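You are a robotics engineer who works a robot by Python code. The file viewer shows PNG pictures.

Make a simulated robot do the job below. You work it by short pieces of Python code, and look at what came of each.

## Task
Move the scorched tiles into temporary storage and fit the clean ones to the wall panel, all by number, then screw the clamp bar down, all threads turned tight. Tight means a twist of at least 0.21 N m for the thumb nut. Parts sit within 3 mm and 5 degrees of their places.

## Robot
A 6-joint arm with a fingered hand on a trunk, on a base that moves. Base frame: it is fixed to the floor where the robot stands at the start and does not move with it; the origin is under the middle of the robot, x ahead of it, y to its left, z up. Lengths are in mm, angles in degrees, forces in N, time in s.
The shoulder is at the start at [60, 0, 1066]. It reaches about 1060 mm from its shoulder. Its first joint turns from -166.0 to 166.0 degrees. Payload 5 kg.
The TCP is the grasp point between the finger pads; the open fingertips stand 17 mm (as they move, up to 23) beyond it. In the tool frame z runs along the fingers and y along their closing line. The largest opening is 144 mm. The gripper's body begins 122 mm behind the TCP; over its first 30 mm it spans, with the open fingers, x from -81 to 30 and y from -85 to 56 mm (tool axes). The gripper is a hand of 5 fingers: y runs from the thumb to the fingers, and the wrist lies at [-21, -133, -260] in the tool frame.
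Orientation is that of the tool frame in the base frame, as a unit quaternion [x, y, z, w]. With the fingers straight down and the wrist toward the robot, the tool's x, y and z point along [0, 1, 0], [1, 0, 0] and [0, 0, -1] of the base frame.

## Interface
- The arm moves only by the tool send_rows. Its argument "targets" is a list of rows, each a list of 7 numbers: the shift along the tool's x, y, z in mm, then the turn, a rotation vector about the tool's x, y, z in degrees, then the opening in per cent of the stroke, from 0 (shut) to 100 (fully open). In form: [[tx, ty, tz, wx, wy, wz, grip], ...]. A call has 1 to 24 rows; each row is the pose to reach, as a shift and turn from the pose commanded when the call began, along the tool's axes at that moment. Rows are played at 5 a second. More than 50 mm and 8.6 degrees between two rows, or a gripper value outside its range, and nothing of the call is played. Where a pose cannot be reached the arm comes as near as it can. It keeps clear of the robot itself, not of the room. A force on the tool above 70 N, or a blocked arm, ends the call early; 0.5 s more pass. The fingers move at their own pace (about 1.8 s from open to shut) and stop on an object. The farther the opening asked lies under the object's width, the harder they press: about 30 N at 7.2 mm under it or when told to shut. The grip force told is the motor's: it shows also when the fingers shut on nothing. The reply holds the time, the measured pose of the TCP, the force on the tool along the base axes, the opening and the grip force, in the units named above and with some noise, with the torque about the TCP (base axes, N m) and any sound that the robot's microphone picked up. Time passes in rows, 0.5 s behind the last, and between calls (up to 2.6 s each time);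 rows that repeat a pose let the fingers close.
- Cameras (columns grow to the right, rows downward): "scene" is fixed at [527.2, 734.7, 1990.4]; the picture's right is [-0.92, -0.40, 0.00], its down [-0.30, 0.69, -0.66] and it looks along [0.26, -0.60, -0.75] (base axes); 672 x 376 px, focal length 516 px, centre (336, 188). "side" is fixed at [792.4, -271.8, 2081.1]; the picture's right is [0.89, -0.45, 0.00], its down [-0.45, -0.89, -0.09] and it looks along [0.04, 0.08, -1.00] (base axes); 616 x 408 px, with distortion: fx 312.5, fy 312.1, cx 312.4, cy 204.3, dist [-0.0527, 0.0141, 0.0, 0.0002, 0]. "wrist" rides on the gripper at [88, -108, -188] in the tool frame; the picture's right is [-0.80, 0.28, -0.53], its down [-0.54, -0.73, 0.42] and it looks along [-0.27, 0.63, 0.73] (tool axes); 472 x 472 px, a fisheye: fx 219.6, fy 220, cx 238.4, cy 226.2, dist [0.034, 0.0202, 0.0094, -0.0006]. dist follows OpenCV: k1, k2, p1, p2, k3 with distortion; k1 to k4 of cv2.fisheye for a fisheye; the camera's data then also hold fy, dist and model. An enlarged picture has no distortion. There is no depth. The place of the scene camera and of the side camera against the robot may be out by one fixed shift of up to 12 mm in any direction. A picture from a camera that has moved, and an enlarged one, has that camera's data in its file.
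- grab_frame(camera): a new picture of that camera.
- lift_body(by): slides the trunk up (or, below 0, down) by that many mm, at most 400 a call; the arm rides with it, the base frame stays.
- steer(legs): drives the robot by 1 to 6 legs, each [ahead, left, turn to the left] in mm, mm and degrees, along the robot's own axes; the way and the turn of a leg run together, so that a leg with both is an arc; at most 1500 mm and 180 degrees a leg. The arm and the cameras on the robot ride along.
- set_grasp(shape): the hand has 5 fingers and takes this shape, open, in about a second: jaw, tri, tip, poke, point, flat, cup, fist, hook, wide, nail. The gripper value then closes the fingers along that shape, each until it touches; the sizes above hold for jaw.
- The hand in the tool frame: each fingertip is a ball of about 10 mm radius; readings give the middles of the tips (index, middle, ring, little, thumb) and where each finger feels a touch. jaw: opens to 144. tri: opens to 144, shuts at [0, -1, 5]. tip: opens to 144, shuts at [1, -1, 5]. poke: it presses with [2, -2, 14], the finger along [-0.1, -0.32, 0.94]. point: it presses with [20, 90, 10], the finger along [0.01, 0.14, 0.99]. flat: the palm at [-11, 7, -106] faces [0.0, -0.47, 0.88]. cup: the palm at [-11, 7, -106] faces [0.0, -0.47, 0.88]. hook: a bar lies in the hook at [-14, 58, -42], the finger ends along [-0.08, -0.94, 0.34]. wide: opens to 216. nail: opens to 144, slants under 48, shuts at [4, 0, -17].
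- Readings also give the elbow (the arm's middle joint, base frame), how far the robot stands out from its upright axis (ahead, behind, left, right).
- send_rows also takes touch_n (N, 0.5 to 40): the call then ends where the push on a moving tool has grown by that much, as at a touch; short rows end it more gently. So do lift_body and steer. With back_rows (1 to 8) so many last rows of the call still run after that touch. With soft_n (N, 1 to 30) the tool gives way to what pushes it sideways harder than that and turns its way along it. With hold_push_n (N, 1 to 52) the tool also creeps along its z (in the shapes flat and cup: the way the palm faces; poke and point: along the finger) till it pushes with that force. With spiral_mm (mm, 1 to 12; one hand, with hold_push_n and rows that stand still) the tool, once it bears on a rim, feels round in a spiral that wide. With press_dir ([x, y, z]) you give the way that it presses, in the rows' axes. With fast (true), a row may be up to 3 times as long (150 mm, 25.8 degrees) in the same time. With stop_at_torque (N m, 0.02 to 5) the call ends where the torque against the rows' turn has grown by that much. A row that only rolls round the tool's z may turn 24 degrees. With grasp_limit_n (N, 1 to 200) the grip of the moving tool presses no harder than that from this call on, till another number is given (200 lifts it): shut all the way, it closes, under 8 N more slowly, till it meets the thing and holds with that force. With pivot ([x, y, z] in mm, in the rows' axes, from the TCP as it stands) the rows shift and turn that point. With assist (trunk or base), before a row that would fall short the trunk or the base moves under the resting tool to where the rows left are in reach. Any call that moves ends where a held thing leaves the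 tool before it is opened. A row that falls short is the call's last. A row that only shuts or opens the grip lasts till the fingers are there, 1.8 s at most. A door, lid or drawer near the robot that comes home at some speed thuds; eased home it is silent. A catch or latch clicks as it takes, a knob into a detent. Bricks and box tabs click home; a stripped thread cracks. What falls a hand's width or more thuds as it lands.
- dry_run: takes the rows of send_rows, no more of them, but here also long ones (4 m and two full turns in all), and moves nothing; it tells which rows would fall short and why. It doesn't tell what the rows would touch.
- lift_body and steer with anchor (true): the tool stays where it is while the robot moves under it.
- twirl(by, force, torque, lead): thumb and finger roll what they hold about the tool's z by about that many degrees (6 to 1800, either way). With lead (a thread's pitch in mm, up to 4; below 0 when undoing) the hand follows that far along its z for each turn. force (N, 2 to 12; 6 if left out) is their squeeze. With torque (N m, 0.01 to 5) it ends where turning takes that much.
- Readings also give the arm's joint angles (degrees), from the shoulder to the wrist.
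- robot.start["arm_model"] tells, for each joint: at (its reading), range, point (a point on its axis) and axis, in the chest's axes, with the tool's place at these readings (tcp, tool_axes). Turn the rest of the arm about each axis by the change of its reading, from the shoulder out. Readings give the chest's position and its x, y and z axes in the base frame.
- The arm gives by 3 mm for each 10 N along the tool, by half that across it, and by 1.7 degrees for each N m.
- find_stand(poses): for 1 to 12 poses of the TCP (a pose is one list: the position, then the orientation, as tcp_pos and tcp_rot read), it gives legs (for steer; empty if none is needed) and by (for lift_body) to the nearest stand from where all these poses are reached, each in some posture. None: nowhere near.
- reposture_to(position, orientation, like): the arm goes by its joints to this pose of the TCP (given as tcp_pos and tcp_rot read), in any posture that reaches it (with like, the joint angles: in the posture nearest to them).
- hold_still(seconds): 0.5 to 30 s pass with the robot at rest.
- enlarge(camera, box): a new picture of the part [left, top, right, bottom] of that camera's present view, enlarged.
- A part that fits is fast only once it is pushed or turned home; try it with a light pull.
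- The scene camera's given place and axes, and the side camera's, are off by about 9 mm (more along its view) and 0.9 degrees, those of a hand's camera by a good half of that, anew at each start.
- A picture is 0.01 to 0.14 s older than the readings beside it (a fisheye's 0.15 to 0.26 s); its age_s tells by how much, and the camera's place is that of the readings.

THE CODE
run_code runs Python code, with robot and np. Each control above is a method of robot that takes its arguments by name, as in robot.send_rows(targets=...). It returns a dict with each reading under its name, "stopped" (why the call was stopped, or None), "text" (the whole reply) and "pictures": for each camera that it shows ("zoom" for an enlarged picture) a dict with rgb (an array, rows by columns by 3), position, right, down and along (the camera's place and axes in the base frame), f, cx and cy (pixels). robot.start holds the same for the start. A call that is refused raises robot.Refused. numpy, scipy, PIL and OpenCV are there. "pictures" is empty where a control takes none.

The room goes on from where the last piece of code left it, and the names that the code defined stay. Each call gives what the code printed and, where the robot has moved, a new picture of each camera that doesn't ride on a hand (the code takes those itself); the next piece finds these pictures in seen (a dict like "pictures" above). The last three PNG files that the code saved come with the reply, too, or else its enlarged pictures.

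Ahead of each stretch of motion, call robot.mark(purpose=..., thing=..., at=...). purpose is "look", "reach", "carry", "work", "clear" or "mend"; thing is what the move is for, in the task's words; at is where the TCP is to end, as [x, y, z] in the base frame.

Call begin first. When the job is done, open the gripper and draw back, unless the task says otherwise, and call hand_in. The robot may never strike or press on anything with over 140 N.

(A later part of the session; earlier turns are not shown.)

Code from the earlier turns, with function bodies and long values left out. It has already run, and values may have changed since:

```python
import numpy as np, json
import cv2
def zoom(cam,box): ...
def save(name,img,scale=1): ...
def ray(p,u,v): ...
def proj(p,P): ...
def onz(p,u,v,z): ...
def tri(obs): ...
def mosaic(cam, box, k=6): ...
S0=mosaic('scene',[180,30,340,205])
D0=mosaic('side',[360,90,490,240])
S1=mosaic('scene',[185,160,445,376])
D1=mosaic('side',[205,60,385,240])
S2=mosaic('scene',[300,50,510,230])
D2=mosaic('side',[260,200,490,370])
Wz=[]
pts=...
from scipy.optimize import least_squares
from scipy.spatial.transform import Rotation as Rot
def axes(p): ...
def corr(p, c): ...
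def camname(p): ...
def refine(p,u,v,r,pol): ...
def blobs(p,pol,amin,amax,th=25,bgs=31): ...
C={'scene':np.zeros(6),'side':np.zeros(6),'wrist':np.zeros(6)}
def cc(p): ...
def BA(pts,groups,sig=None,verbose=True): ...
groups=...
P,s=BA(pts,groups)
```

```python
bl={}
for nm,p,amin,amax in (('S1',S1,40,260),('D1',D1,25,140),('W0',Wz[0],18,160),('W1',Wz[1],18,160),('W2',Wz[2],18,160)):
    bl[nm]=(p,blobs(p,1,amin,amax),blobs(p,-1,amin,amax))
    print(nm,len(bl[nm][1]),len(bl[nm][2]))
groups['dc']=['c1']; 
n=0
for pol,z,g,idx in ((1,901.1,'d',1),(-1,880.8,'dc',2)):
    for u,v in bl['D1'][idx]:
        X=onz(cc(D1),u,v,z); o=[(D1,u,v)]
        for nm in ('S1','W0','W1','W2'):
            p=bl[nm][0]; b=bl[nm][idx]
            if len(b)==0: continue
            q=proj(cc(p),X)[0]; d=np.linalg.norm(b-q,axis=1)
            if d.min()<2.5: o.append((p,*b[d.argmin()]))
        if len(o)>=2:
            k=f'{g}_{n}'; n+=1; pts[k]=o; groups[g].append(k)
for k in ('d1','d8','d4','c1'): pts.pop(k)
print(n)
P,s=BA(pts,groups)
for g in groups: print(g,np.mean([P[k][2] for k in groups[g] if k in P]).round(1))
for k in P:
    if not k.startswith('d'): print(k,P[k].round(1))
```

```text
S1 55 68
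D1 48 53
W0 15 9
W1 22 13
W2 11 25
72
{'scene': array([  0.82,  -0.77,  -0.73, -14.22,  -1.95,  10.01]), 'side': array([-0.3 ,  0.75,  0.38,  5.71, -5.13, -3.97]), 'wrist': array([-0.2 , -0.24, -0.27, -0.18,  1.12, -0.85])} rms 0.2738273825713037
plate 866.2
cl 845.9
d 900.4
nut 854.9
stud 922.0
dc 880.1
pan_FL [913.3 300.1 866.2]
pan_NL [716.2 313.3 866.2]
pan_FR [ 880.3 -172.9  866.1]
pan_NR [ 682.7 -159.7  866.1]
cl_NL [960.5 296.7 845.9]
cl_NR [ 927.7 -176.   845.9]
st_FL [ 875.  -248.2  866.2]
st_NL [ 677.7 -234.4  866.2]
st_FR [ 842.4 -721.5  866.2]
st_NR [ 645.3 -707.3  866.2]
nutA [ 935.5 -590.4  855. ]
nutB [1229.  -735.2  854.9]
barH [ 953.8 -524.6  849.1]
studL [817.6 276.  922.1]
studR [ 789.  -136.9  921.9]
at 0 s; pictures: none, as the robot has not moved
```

```python
def rigframe(P):
    a=(P['pan_FL']+P['pan_NL']-P['st_FR']-P['st_NR'])[:2]
    yaw=np.arctan2(a[1],a[0])-np.pi/2
    O=np.mean([P[k] for k in ('pan_FL','pan_NL','pan_FR','pan_NR')],0)
    return O,yaw
O,yaw=rigframe(P); print(O,np.degrees(yaw))
def Rz(a): return np.array([[np.cos(a),-np.sin(a),0],[np.sin(a),np.cos(a),0],[0,0,1]])
def r2b(X): return np.array(X,float)@Rz(yaw).T+O
def b2r(X): return (np.array(X,float)-O)@Rz(yaw)
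for k in P:
    if not k.startswith('d'): print(k,b2r(P[k]).round(1))
def topview(p,xr,yr,z,s=4,grid=10,cal=True):
    # image: right = -y, up = +x
    ys=np.arange(yr[1],yr[0],-1/s); xs=np.arange(xr[1],xr[0],-1/s)
    Y,X=np.meshgrid(ys,xs); Q=r2b(np.stack([X.ravel(),Y.ravel(),np.full(X.size,z)],1))
    uv=proj(cc(p) if cal else p,Q).astype(np.float32).reshape(*X.shape,2)
    im=cv2.remap(p['rgb'],uv[...,0],uv[...,1],cv2.INTER_CUBIC)
    im=np.clip(im.astype(float)*1.5,0,255).astype(np.uint8)
    if grid:
        for y in np.arange(np.ceil(yr[0]/grid)*grid,yr[1],grid):
            c=int(round((yr[1]-y)*s)); cv2.line(im,(c,0),(c,8),(255,255,0),1)
            if y%(2*grid)==0: cv2.putText(im,str(int(y)),(c-12,20),0,0.38,(255,255,0),1)
        for x in np.arange(np.ceil(xr[0]/grid)*grid,xr[1],grid):
            c=int(round((xr[1]-x)*s)); cv2.line(im,(0,c),(8,c),(255,255,0),1)
            if x%(2*grid)==0: cv2.putText(im,str(int(x)),(10,c+4),0,0.38,(255,255,0),1)
    return im
save('a.png',topview(D1,(-110,110),(-240,240),34.2,3))
save('b.png',topview(S1,(-110,110),(-240,240),34.2,3))
save('c.png',topview(S1,(140,360),(-240,240),13.9,3))
```

```text
[798.13156795  70.22090262 866.15310112] -3.9707648071116273
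pan_FL [9.900e+01 2.373e+02 1.000e-01]
pan_NL [-98.6 236.9  -0. ]
pan_FR [  98.8 -236.8   -0. ]
pan_NR [ -99.2 -237.4   -0. ]
cl_NL [146.3 237.2 -20.3]
cl_NR [ 146.3 -236.7  -20.2]
st_FL [  98.7 -312.3    0. ]
st_NL [ -99.1 -312.2    0. ]
st_FR [  99.  -786.7    0. ]
st_NR [ -98.6 -786.2    0. ]
nutA [ 182.8 -649.5  -11.2]
nutB [ 485.6 -773.6  -11.2]
barH [ 196.5 -582.7  -17. ]
studL [  5.2 206.6  55.9]
studR [   5.2 -207.3   55.8]
at 0 s; pictures: a.png, b.png, c.png
```

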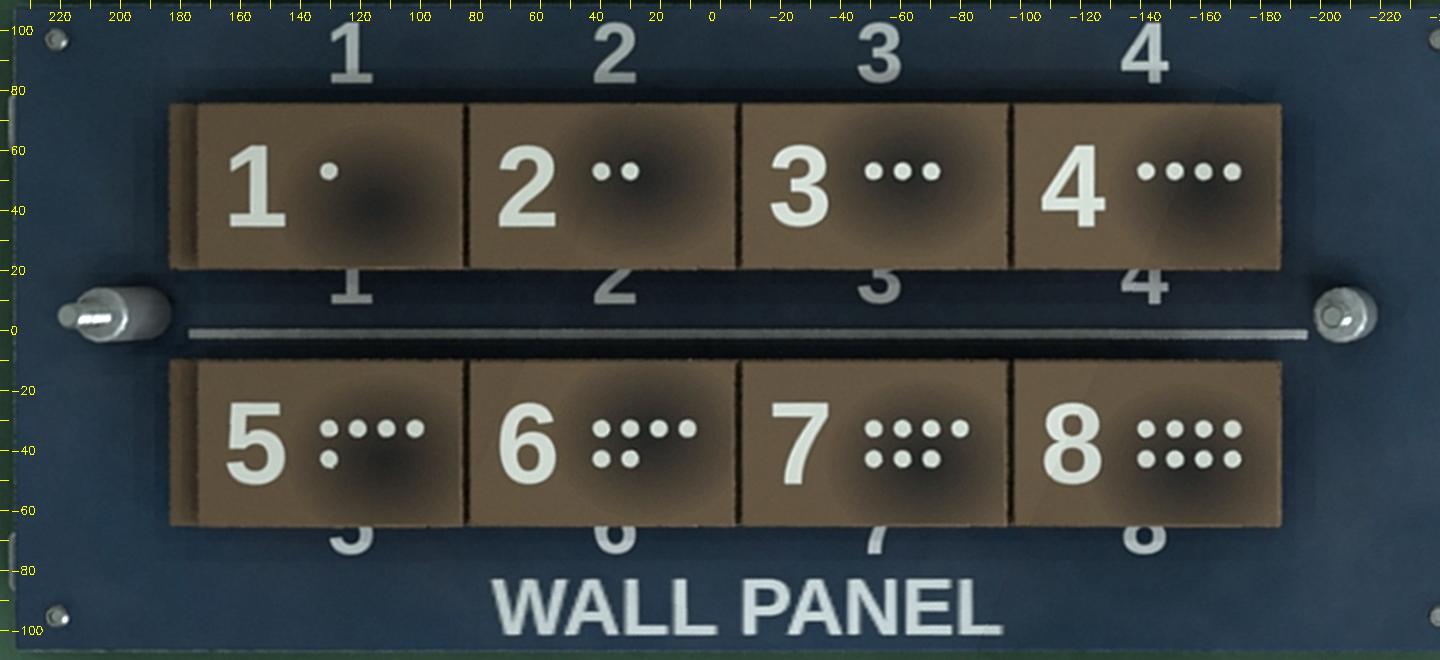

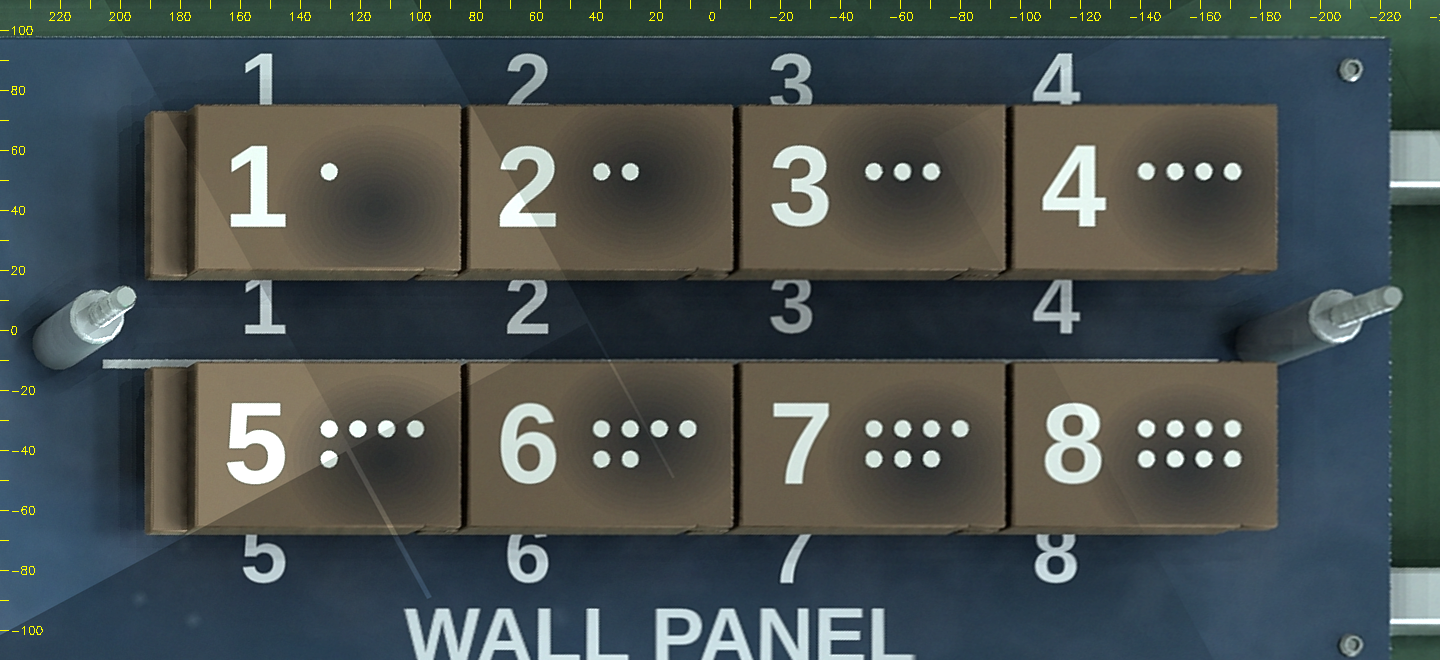

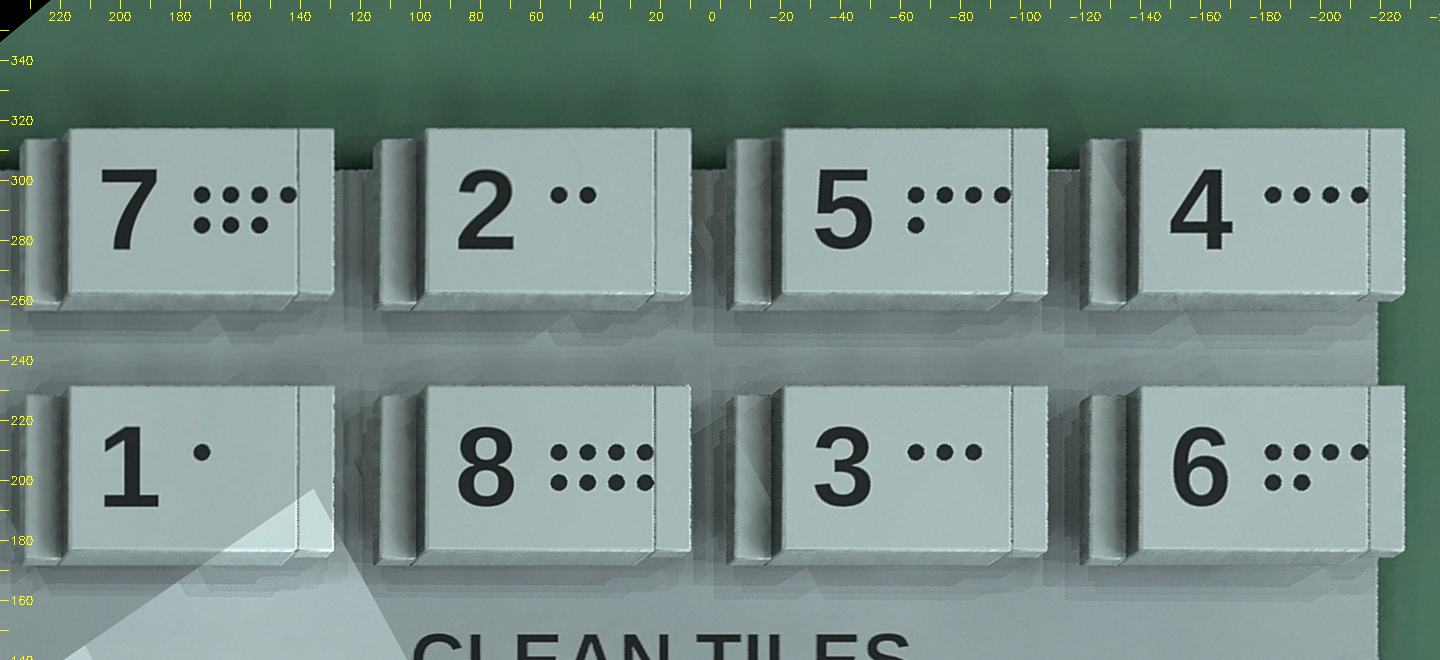

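```python
print('sock corner',[b2r(tri([(cc(S2),*a),(cc(D2),*b)])[0]).round(1) for a,b in [((539,756),(347,167)),((594,776),(305,181)),((700,816),(223,221)),((756,837),(183,235)),((593,681),(382,256))]])
save('a.png',topview(D2,(-110,110),(-790,-310),21,3))
save('b.png',topview(S2,(-110,110),(-790,-310),21,3))
for g in ('d','dc'):
    print(g,np.array(sorted([b2r(P[k]).round(1).tolist() for k in groups[g] if k in P],key=lambda a:(round(a[0]/5),a[1]))))
```

```text
sock corner [array([  63. , -342.2,   12.1]), array([  33.8, -339.9,   15.1]), array([ -22.8, -341.8,   14. ]), array([ -50.8, -340.2,   15.8]), array([  61. , -403.1,   11. ])]
d [[ -42.8 -170.7   34.2]
 [ -42.8 -161.1   34.2]
 [ -42.8 -151.5   34.2]
 [ -42.8 -142.    34.2]
 [ -42.8  -70.3   34.2]
 [ -42.8  -60.7   34.2]
 [ -42.9  -51.1   34.2]
 [ -42.9   30.1   34.2]
 [ -42.9   39.6   34.2]
 [ -42.7  130.5   34.2]
 [ -32.7 -170.7   34.2]
 [ -32.7 -161.1   34.2]
 [ -32.7 -151.5   34.2]
 [ -32.7 -141.9   34.2]
 [ -32.7  -79.9   34.2]
 [ -32.7  -70.3   34.2]
 [ -32.7  -60.7   34.2]
 [ -32.7  -51.1   34.2]
 [ -32.8   10.9   34.2]
 [ -32.7   20.5   34.2]
 [ -32.8   30.1   34.2]
 [ -32.8   39.7   34.2]
 [ -32.8  101.7   34.2]
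 [ -32.7  111.3   34.2]
 [ -32.8  120.9   34.2]
 [ -32.8  130.4   34.2]
 [  53.  -170.7   34.2]
 [  53.  -161.1   34.2]
 [  53.  -151.5   34.2]
 [  53.  -141.9   34.2]
 [  53.   -70.3   34.2]
 [  53.   -60.7   34.2]
 [  53.   -51.1   34.2]
 [  53.    30.1   34.2]
 [  53.    39.6   34.2]
 [  53.   130.4   34.2]]
dc [[ 199.3 -193.8   13.9]
 [ 199.3 -184.2   13.9]
 [ 199.2   25.1   13.9]
 [ 199.3   34.7   13.9]
 [ 199.3   44.2   13.9]
 [ 199.3   53.8   13.9]
 [ 209.4 -213.1   13.9]
 [ 209.4 -203.4   13.9]
 [ 209.4 -193.8   13.9]
 [ 209.4 -184.2   13.9]
 [ 209.4  -84.3   13.9]
 [ 209.4  -74.7   13.9]
 [ 209.4  -65.2   13.9]
 [ 209.3   25.1   13.9]
 [ 209.4   34.6   13.9]
 [ 209.4   44.3   13.9]
 [ 209.4   53.8   13.9]
 [ 209.4  172.8   13.9]
 [ 285.1  -65.2   13.9]
 [ 285.1  153.7   13.9]
 [ 285.1  163.2   13.9]
 [ 285.1  172.8   13.9]
 [ 295.2 -213.    13.9]
 [ 295.2 -203.4   13.9]
 [ 295.2 -193.8   13.9]
 [ 295.2 -184.2   13.9]
 [ 295.2  -94.    13.9]
 [ 295.2  -84.3   13.9]
 [ 295.2  -74.8   13.9]
 [ 295.2  -65.2   13.9]
 [ 295.1   44.3   13.9]
 [ 295.1   53.9   13.9]
 [ 295.1  144.1   13.9]
 [ 295.2  153.7   13.9]
 [ 295.2  163.2   13.9]
 [ 295.2  172.8   13.9]]
at 0 s; pictures: a.png, b.png
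```

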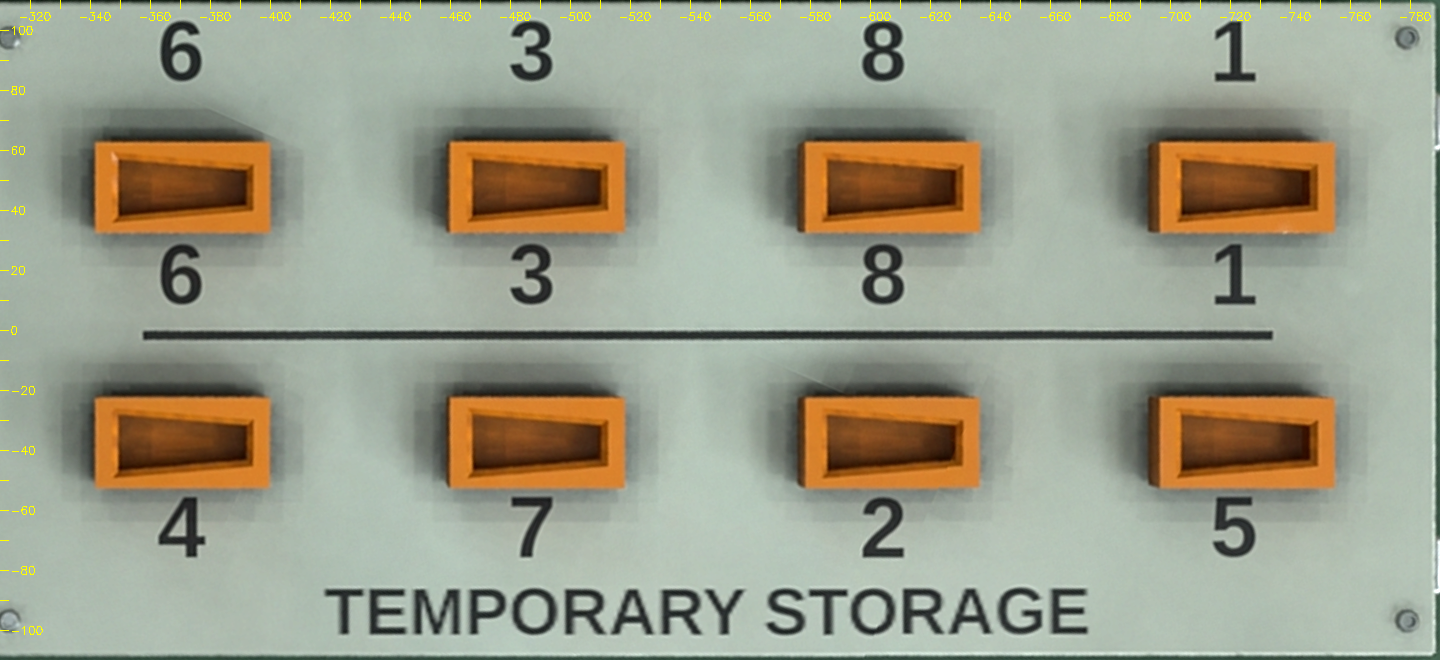

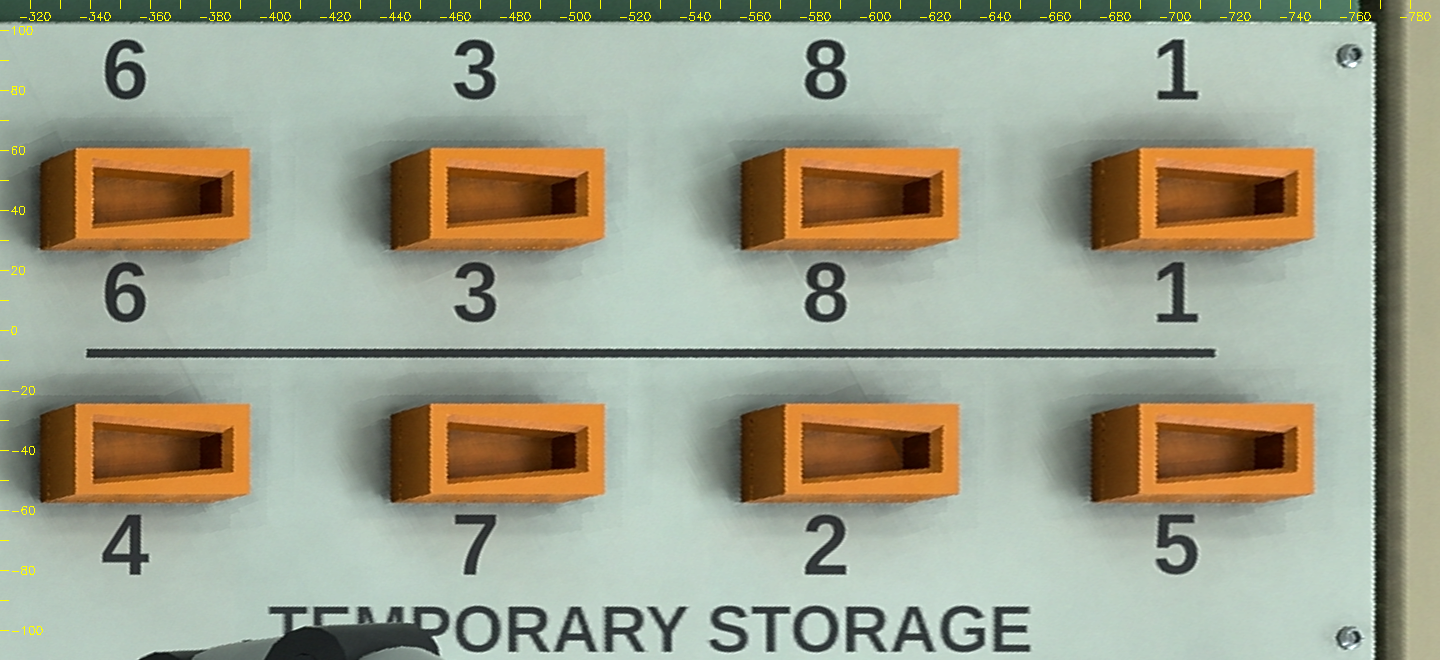

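```python
def T2(*o):
    X,e=tri([(cc(p),u,v) for p,u,v in o]); return b2r(X).round(1),np.round(e,1)
# D0 was shown rotated ccw: shown (u,v) -> original (W-1-v,u)
W_=D0['rgb'].shape[1]
for nm,a,b in (('top right',(588,37),(760,52)),('top left',(45,497),(37,380)),('bot left',(399,1019),(286,729)),('bot right',(851,522),(864,477))):
    print(nm,T2((S0,*a),(D0,W_-1-b[1],b[0])))
print('bar corners',T2((S2,547,421),(D2,668,469)),T2((S2,514,465),(D2,639,406)))
for uv in ((681,425),(1249,171),(639,406),(668,469),(1263,129),(1291,189)): print(b2r(onz(cc(D2),*uv,O[2]-17)).round(1))
print('table corner',T2((S2,1197,378),(D2,372,980)))
print('table near-left',b2r(onz(cc(D1),54,283,O[2]-25)).round(1), onz(cc(D1),54,283,O[2]-25), onz(cc(D2),372,980,O[2]-25))
za=zoom('scene',[370,100,420,128]); zb=zoom('scene',[365,195,415,225]); zc=zoom('scene',[290,320,340,350])
save('a.png',np.vstack([za['rgb'],zb['rgb']]),2)
save('b.png',topview(D2,(140,660),(-820,-400),-15,2.5))
```

```text
top right (array([ 543.3, -515.3,  239. ]), array([0., 0.]))
top left (array([551.1, -91.3, 239.9]), array([0.7, 0.7]))
bot left (array([400.6, -88.1, -24.7]), array([0.5, 0.5]))
bot right (array([ 391. , -511.2,  -21.9]), array([0.2, 0.2]))
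bar corners (array([ 177.1, -605.4,  -18.9]), array([0.2, 0.2])) (array([ 176.3, -560.4,  -16.3]), array([0., 0.]))
[ 196.4 -582.7  -17. ]
[ 610.3 -582.8  -17. ]
[ 176.3 -560.5  -17. ]
[ 177.  -604.9  -17. ]
[ 631.  -561.5  -17. ]
[ 630.7 -604.6  -17. ]
table corner (array([-128.9, -823.1,  -25. ]), array([0.5, 0.5]))
table near-left [-128.3  278.3  -25. ] [689.45511551 356.68685138 841.15310112] [ 613.02087712 -741.84928675  841.15310112]
at 0 s; pictures: a.png, b.png
```

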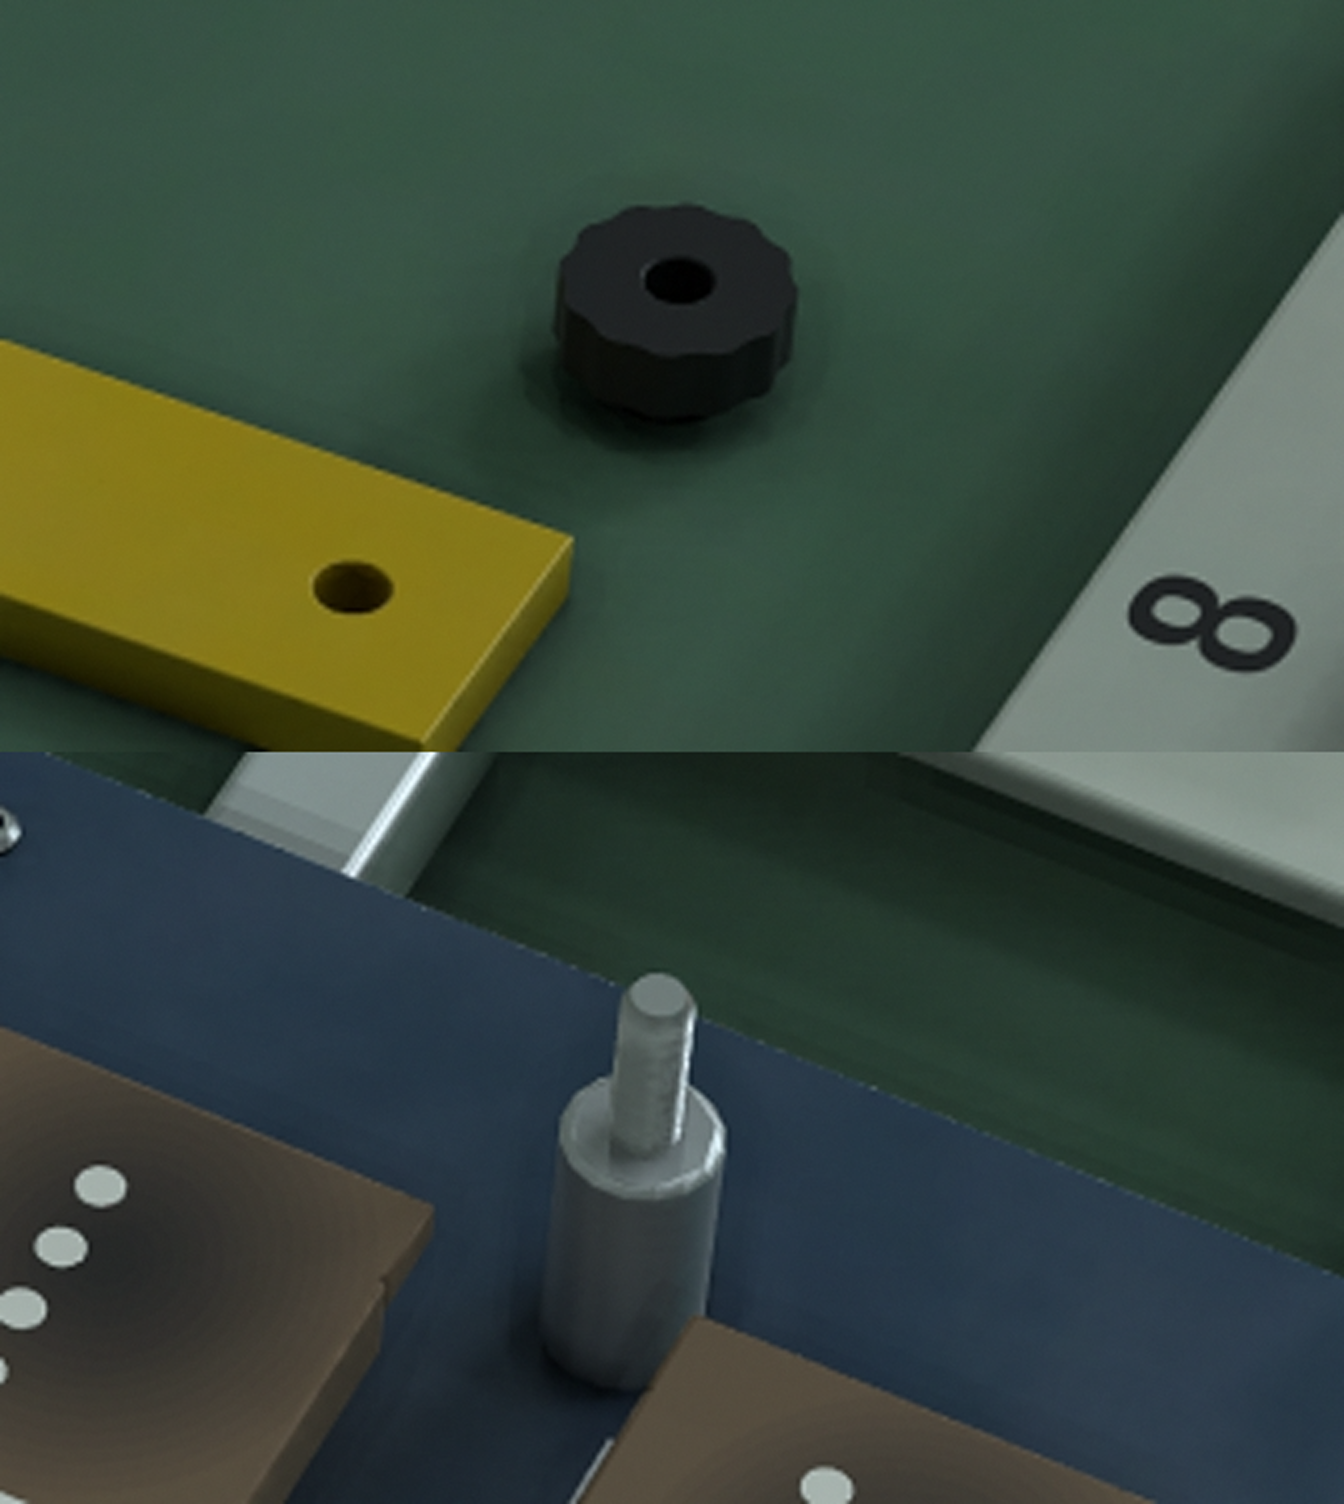

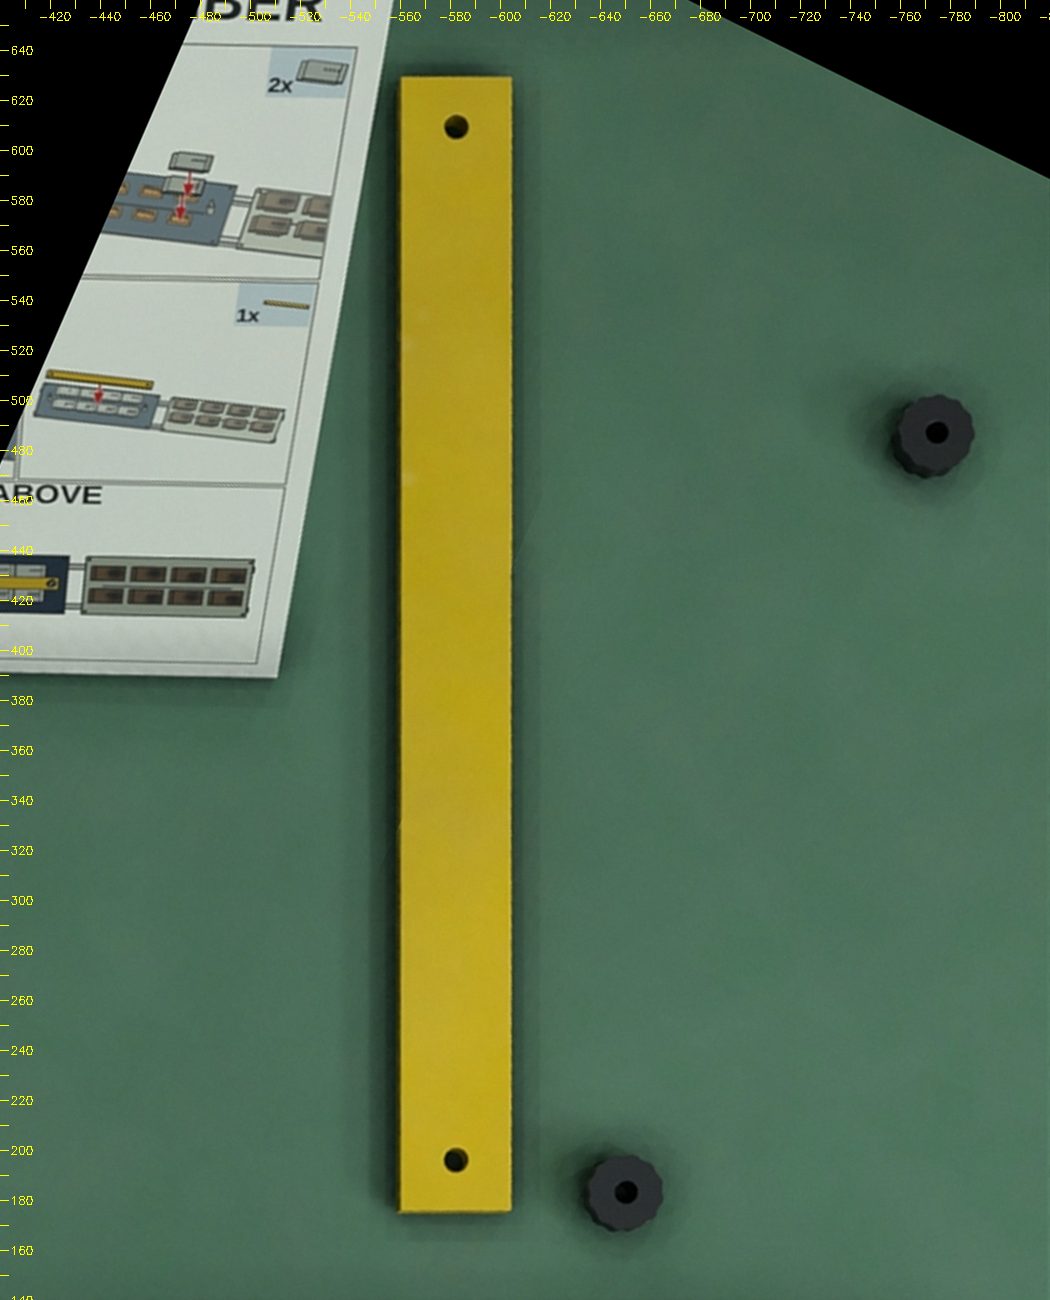

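```python
AM=robot.start['arm_model']
Jat=np.array(AM['at']); Jpt=np.array(AM['point']); Jax=np.array(AM['axis']); Jr=np.array(AM['range'])
T0=np.eye(4); T0[:3,:3]=np.array(AM['tool_axes']).T; T0[:3,3]=AM['tcp']
U,_,Vt=np.linalg.svd(T0[:3,:3]); T0[:3,:3]=U@Vt
act=[0,1,3,4,5,6]
def fk(q,links=False):
    T=np.eye(4); L=[]
    for i in act:
        L.append((T[:3,:3]@Jpt[i]+T[:3,3],T[:3,:3]@(Jax[i]/np.linalg.norm(Jax[i]))))
        R=Rot.from_rotvec(Jax[i]/np.linalg.norm(Jax[i])*np.radians(q[i]-Jat[i])).as_matrix()
        M=np.eye(4); M[:3,:3]=R; M[:3,3]=Jpt[i]-R@Jpt[i]; T=T@M
    return (T@T0,L) if links else T@T0
def ik(p,R,q0,chest,head=0):
    Rh=Rz(np.radians(head)); p=Rh.T@(np.array(p)-chest); R=Rh.T@R
    q=np.array(q0,float)
    for it in range(80):
        T,L=fk(q,True)
        e=np.concatenate([p-T[:3,3],300*Rot.from_matrix(R@T[:3,:3].T).as_rotvec()])
        J=np.stack([np.concatenate([np.cross(a,T[:3,3]-o),300*a]) for o,a in L],1)
        if np.linalg.norm(e)<0.05: break
        dq=np.degrees(J.T@np.linalg.solve(J@J.T+25*np.eye(6),e)); dq*=min(1,12/np.abs(dq).max())
        q[act]+=dq; q=np.clip(q,Jr[:,0],Jr[:,1])
    return q,np.linalg.norm(e),np.linalg.svd(J)[1][-1]
Rdown=np.array([[0,1,0],[1,0,0],[0,0,-1.]]).T
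def Rr(a=0): return Rz(yaw+np.radians(a))@Rdown
XF,XN=47.9,-37.8
PAN={1:(XF,136.2),2:(XF,45.4),3:(XF,-45.4),4:(XF,-136.2),5:(XN,136.2),6:(XN,45.4),7:(XN,-45.4),8:(XN,-136.2)}
yc=-549.35
STO={6:(XF,yc+178.5),3:(XF,yc+59.5),8:(XF,yc-59.5),1:(XF,yc-178.5),4:(XN,yc+178.5),7:(XN,yc+59.5),2:(XN,yc-59.5),5:(XN,yc-178.5)}
CLN={7:(290.1,178.5),2:(290.1,59.5),5:(290.1,-59.5),4:(290.1,-178.5),1:(204.3,178.5),8:(204.3,59.5),3:(204.3,-59.5),6:(204.3,-178.5)}
keyp={'p1':(*PAN[1],33),'p8':(*PAN[8],33),'s4':(*STO[4],33),'s1':(*STO[1],33),'s5':(*STO[5],90),'c7':(*CLN[7],13),'c7up':(*CLN[7],80),'c4':(*CLN[4],13),'studL':(5,207,70),'studR':(5,-207,70)}
for bx,by,bz in ((300,-150,1066),(300,-150,950),(300,-100,1066),(280,-150,1066),(300,-200,1066)):
    print('stand',bx,by,bz)
    for k,X in keyp.items():
        q,e,sv=ik(r2b(X),Rr(),Jat,np.array([bx,by,bz])); print('  ',k,q.round(0),round(e,1),round(sv))
```

```text
stand 300 -150 1066
   p1 [-43.  19.   0. 110. -61.  41.  75.] 0.0 77
   p8 [-16. -15.   0. 147. -54.  18.  60.] 29.7 33
   s4 [ 33. -11.   0. 146.  50.  24. -85.] 0.0 44
   s1 [ 60.  34.   0.  87.  30.  53. -98.] 0.0 93
   s5 [  67.   24.    0.   94.   26.   61. -104.] 0.0 105
   c7 [-31.  54.   0.  56. -44.  50.  40.] 0.0 66
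   c7up [-31.  51.   0.  52. -43.  57.  33.] 0.0 63
   c4 [ -1.  33.   0.  93. -15.  21.   8.] 0.0 47
   studL [-52.  20.   0. 102. -59.  52.  72.] 0.0 95
   studR [ -0. -15.   0. 143. -14.  18.   9.] 0.0 31
stand 300 -150 950
   p1 [-43.  11.   0. 103. -52.  53.  55.] 0.0 99
   p8 [-16. -27.   0. 140. -32.  39.  25.] 0.0 60
   s4 [ 33. -23.   0. 137.  19.  42. -60.] 0.0 68
   s1 [ 60.  28.   0.  80.  19.  65. -91.] 0.0 96
   s5 [ 67.  19.   0.  85.  16.  75. -97.] 0.0 104
   c7 [-31.  50.   0.  47. -42.  64.  27.] 0.0 56
   c7up [-31.  52.   0.  35. -44.  76.  18.] 0.0 38
   c4 [ -1.  25.   0.  87. -15.  37.  -1.] 0.0 79
   studL [-52.  14.   0.  94. -55.  65.  55.] 0.0 104
   studR [ -0. -24.   0. 132. -15.  40.  -3.] 0.0 63
stand 300 -100 1066
   p1 [-39.  15.   0. 116. -62.  36.  75.] 0.0 69
   p8 [ -6. -17.   0. 147. -34.  13.  35.] 50.0 22
   s4 [ 41.  -6.   0. 141.  51.  29. -94.] 0.0 55
   s1 [ 62.  41.   0.  76.  26.  59. -98.] 0.0 89
   s5 [  69.   31.    0.   84.   23.   66. -104.] 0.0 100
   c7 [-28.  49.   0.  65. -42.  44.  40.] 0.0 72
   c7up [-28.  45.   0.  61. -40.  51.  33.] 0.0 73
   c4 [ 4. 33.  0. 92. -5. 21. -5.] 0.0 47
   studL [-48.  15.   0. 110. -59.  47.  73.] 0.0 90
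   studR [  9. -14.   0. 142.   8.  18. -20.] 0.0 31
stand 280 -150 1066
   p1 [-42.  21.   0. 107. -60.  40.  73.] 0.0 77
   p8 [-15. -11.   0. 146. -54.  17.  60.] 0.0 32
   s4 [ 31.  -8.   0. 143.  50.  23. -83.] 0.0 42
   s1 [ 58.  36.   0.  85.  30.  53. -96.] 0.0 91
   s5 [  65.   25.    0.   93.   26.   60. -102.] 0.0 104
   c7 [-30.  58.   0.  49. -42.  53.  36.] 0.0 59
   c7up [-30.  56.   0.  44. -42.  61.  29.] 0.0 52
   c4 [ -1.  35.   0.  88. -15.  23.   6.] 0.0 52
   studL [-50.  22.   0. 100. -58.  51.  70.] 0.0 93
   studR [ -0. -11.   0. 140. -14.  17.   9.] 0.0 31
stand 300 -200 1066
   p1 [-47.  24.   0. 103. -60.  45.  74.] 0.0 84
   p8 [-26. -12.   0. 146. -63.  24.  73.] 0.0 45
   s4 [ 24. -16.   0. 147.  44.  19. -69.] 36.8 33
   s1 [ 57.  28.   0.  97.  34.  48. -98.] 0.0 90
   s5 [  65.   17.    0.  104.   29.   57. -103.] 0.0 107
   c7 [-35.  61.   0.  44. -45.  57.  38.] 0.0 52
   c7up [-35.  59.   0.  38. -45.  66.  30.] 0.0 44
   c4 [ -6.  33.   0.  92. -24.  22.  19.] 0.0 49
   studL [-55.  26.   0.  94. -59.  56.  71.] 0.0 96
   studR [-10. -14.   0. 142. -34.  20.  33.] 0.0 37
at 0 s; pictures: none, as the robot has not moved
```

```python
keyp['mid']=(-38,-250,90); keyp['p8up']=(*PAN[8],90)
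best=[]
for bx in (260,280,300,320):
  for by in (-180,-140,-100,-60):
    for bz in (920,950,980,1010):
        m=[];el=[]
        for k,X in keyp.items():
            q,e,sv=ik(r2b(X),Rr(),Jat,np.array([bx,by,bz])); m.append(sv if e<1 else 0); el.append(q[3])
        best.append((round(min(m)),bx,by,bz,round(min(el)),round(max(el))))
for b in sorted(best)[::-1][:14]: print(b)
za=zoom('side',[60,160,300,330]); save('a.png',za['rgb'],2)
zb=zoom('scene',[400,150,672,376]); save('b.png',zb['rgb'],2)
zc=robot.enlarge(camera='wrist',box=[40,150,400,470])['pictures']['zoom']; save('c.png',zc['rgb'],2)
```

```text
(59, 320, -100, 920, 51, 140)
(59, 300, -60, 920, 50, 138)
(58, 320, -60, 920, 55, 140)
(56, 320, -140, 950, 47, 143)
(54, 300, -100, 950, 48, 141)
(53, 320, -100, 950, 55, 144)
(53, 320, -140, 980, 52, 146)
(53, 280, -60, 950, 48, 139)
(52, 320, -60, 950, 59, 144)
(52, 300, -60, 950, 55, 141)
(52, 300, -140, 980, 44, 143)
(50, 300, -100, 920, 42, 138)
(49, 280, -60, 920, 42, 135)
(48, 320, -140, 920, 41, 139)
at 0 s; pictures: a.png, b.png, c.png
```

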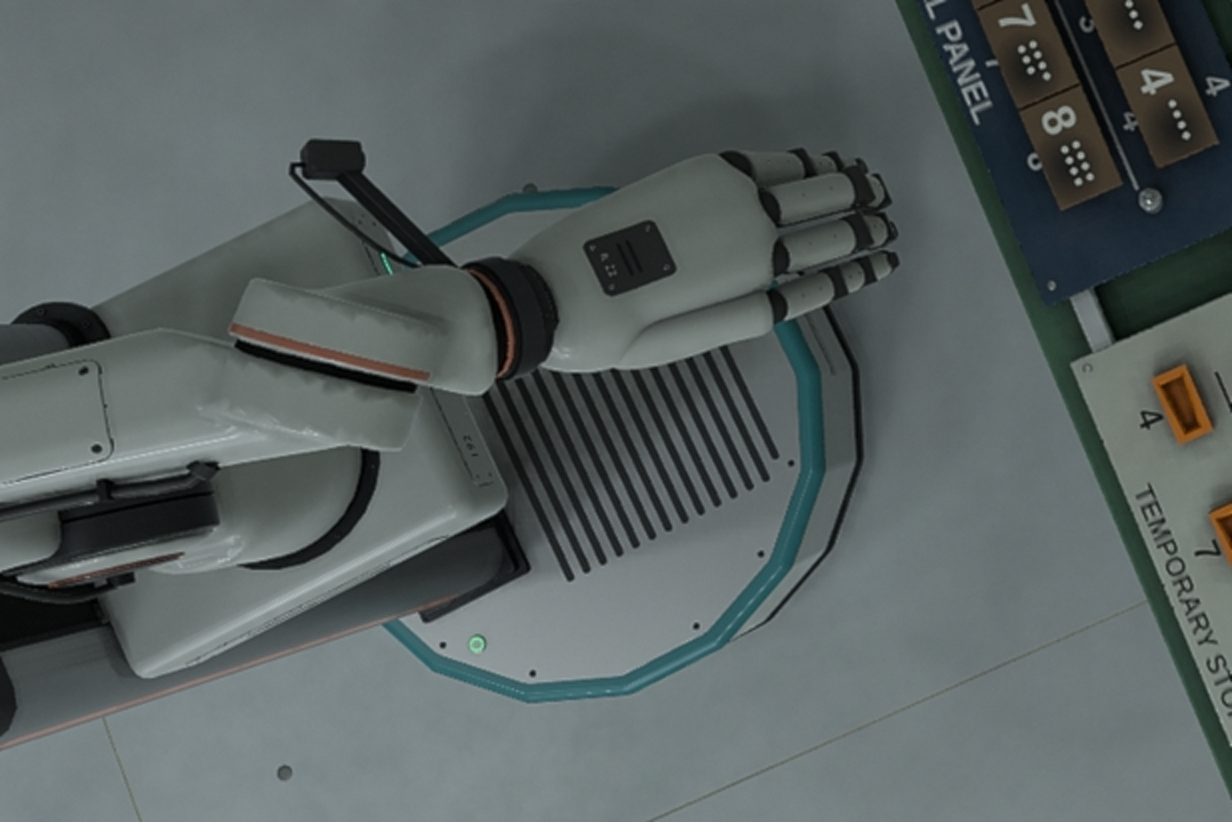

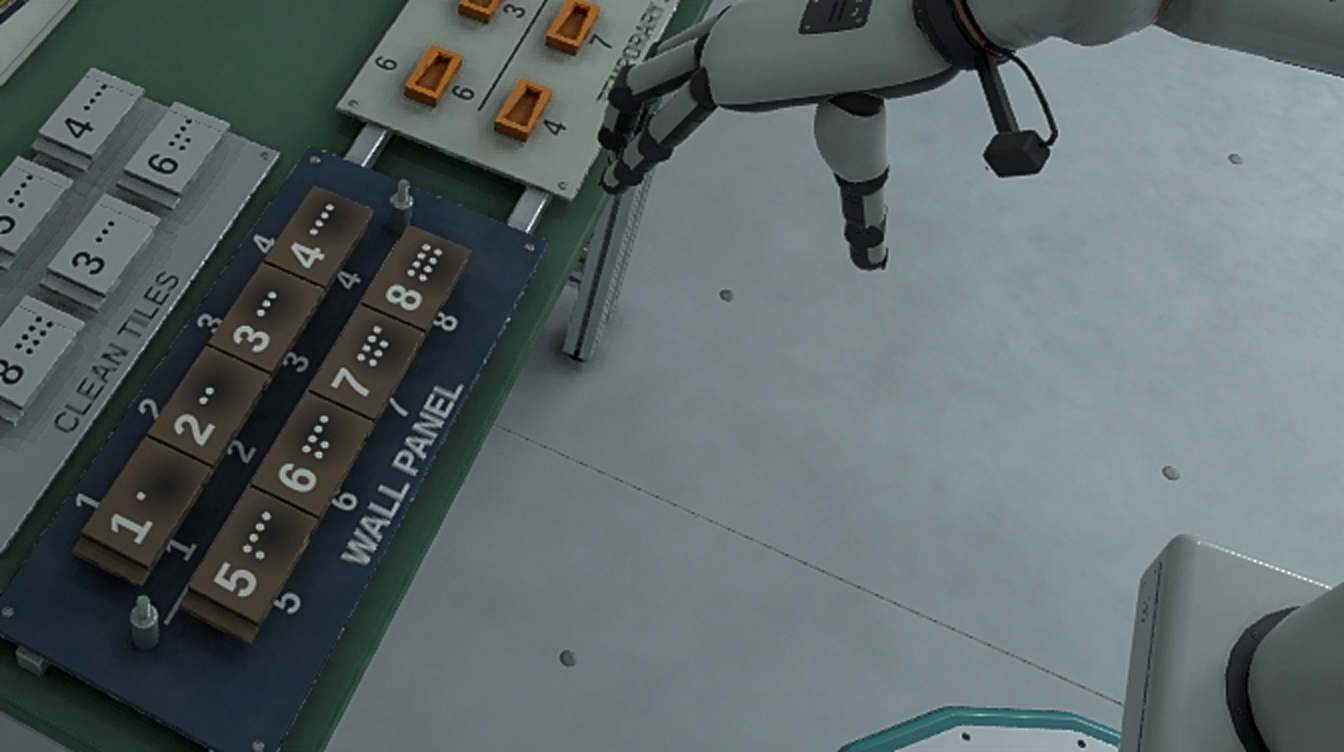

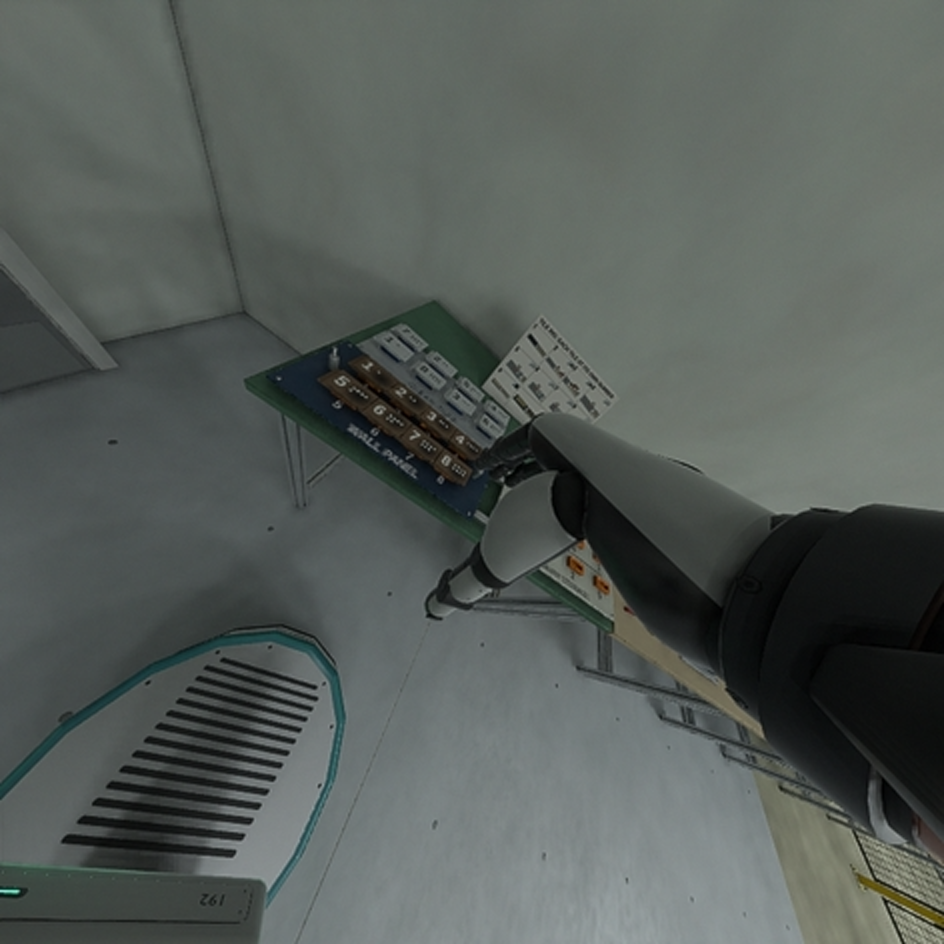

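```python
LOG=[]
def show(r,keys=('clock','tcp_pos','tcp_rot','contact_force','torque','grip_width','grip_force','stopped')):
    print(' | '.join(f'{k}={r.get(k)}' for k in keys if k in r))
def wz(box):
    return robot.enlarge(camera='wrist',box=[int(b) for b in box])['pictures']['zoom']
robot.mark(purpose='reach',thing='scorched tile 1',at=r2b((*PAN[1],33)).round(0).tolist())
r=robot.steer(legs=[[310,-100,0]]); print(r['text']); LOG.append(r)
WA=[robot.grab_frame(camera='wrist')['pictures']['wrist']]
def look_at(X,half=40,p=None):
    p=p or robot.grab_frame(camera='wrist')['pictures']['wrist']
    u,v=proj(cc(p),r2b(X))[0]
    u=np.clip(u,half,472-half); v=np.clip(v,half,472-half)
    return wz([u-half,v-half,u+half,v+half])
VA=[look_at(X,42,WA[0]) for X in ((0,120,34),(0,0,34),(250,120,14),(250,-20,14))]
r=robot.lift_body(by=-120); print(r['text']); LOG.append(r)
r=robot.set_grasp(shape='tri'); print(r['text']); LOG.append(r)
WB=robot.grab_frame(camera='wrist')['pictures']['wrist']
VB=[look_at(X,42,WB) for X in ((0,120,34),(0,0,34),(250,120,14),(250,-20,14))]
save('a.png',np.hstack([WA[0]['rgb'],WB['rgb']]),1.6)
save('b.png',np.vstack([np.hstack([v['rgb'] for v in VA]),np.hstack([v['rgb'] for v in VB])]))
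print({k:v for k,v in WB.items() if k!='rgb'})
```

```text
clock: 2.4
tcp_pos: [847.5, -157.5, 1114.3]
tcp_rot: [0.708, 0.706, -0.001, 0.0]
contact_force: [0.0, 0.6, 0.2]
torque: [0.03, 0.01, 0.03]
grip_width: 143.9
grip_force: 0.0
shape: jaw
fingertips: [[8.7, 80.6, 4.5], [-16.0, 81.8, 5.6], [-39.0, 82.5, 0.1], [-60.9, 80.2, -25.9], [0.1, -82.9, 2.7]]
joint angles: [12.8, -15.9, 0.0, 117.2, -1.9, 50.1, -31.8]
elbow: [313.9, -87.7, 1418.5]
trunk travel left (down, up): [-475.0, 115.0]
robot x, y, heading: [313.0, -99.9, 0.1]
stands out: [643.0, 319.0, 319.0, 319.0]
chest position: [313.5, -99.6, 1065.7]
chest axes: [[1.0, -0.0022, -0.0004], [0.0022, 1.0, -0.0002], [0.0004, 0.0002, 1.0]]
clock: 4.4
tcp_pos: [848.4, -157.0, 994.6]
tcp_rot: [0.708, 0.706, -0.001, 0.001]
contact_force: [0.7, -0.8, 0.7]
torque: [-0.01, 0.03, -0.02]
grip_width: 143.9
grip_force: 0.1
shape: jaw
fingertips: [[8.7, 80.6, 4.5], [-16.0, 81.8, 5.6], [-39.0, 82.5, 0.1], [-60.9, 80.2, -25.9], [0.1, -82.9, 2.7]]
joint angles: [12.8, -15.9, 0.0, 117.2, -1.9, 50.0, -31.7]
elbow: [314.0, -85.6, 1297.8]
trunk travel left (down, up): [-355.0, 235.0]
robot x, y, heading: [313.1, -99.9, 0.1]
stands out: [643.0, 319.0, 319.0, 319.0]
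chest position: [313.0, -100.4, 946.0]
chest axes: [[1.0, -0.0022, -0.0004], [0.0022, 1.0, -0.0003], [0.0004, 0.0003, 1.0]]
clock: 5.3
tcp_pos: [848.1, -157.0, 994.4]
tcp_rot: [0.708, 0.706, -0.001, 0.001]
contact_force: [-0.2, -1.1, 0.8]
torque: [0.0, -0.03, 0.01]
grip_width: 143.7
grip_force: 0.0
shape: tri
fingertips: [[13.0, 80.8, 5.1], [-13.0, 81.7, 6.7], [-35.3, -10.8, -74.1], [-52.1, -13.6, -81.3], [0.1, -82.9, 2.7]]
joint angles: [12.8, -15.9, 0.0, 117.3, -1.9, 49.9, -31.6]
elbow: [314.0, -85.6, 1297.8]
trunk travel left (down, up): [-355.0, 235.0]
robot x, y, heading: [313.1, -99.9, 0.1]
stands out: [643.0, 319.0, 319.0, 319.0]
chest position: [313.0, -100.4, 945.9]
chest axes: [[1.0, -0.0022, -0.0004], [0.0022, 1.0, -0.0003], [0.0004, 0.0003, 1.0]]
{'position': array([ 740.5,  -68.6, 1182.3]), 'right': array([ 0.2819, -0.7963,  0.5352]), 'down': array([-0.7277, -0.541 , -0.4218]), 'along': array([ 0.6254, -0.2706, -0.7319]), 'f': 219.6, 'cx': 238.4, 'cy': 226.2, 'fy': 220.0, 'dist': array([ 0.034 ,  0.0202,  0.0094, -0.0006]), 'model': 'fisheye', 'age_s': 0.211}
at 5 s; pictures: scene, side, a.png, b.png
```

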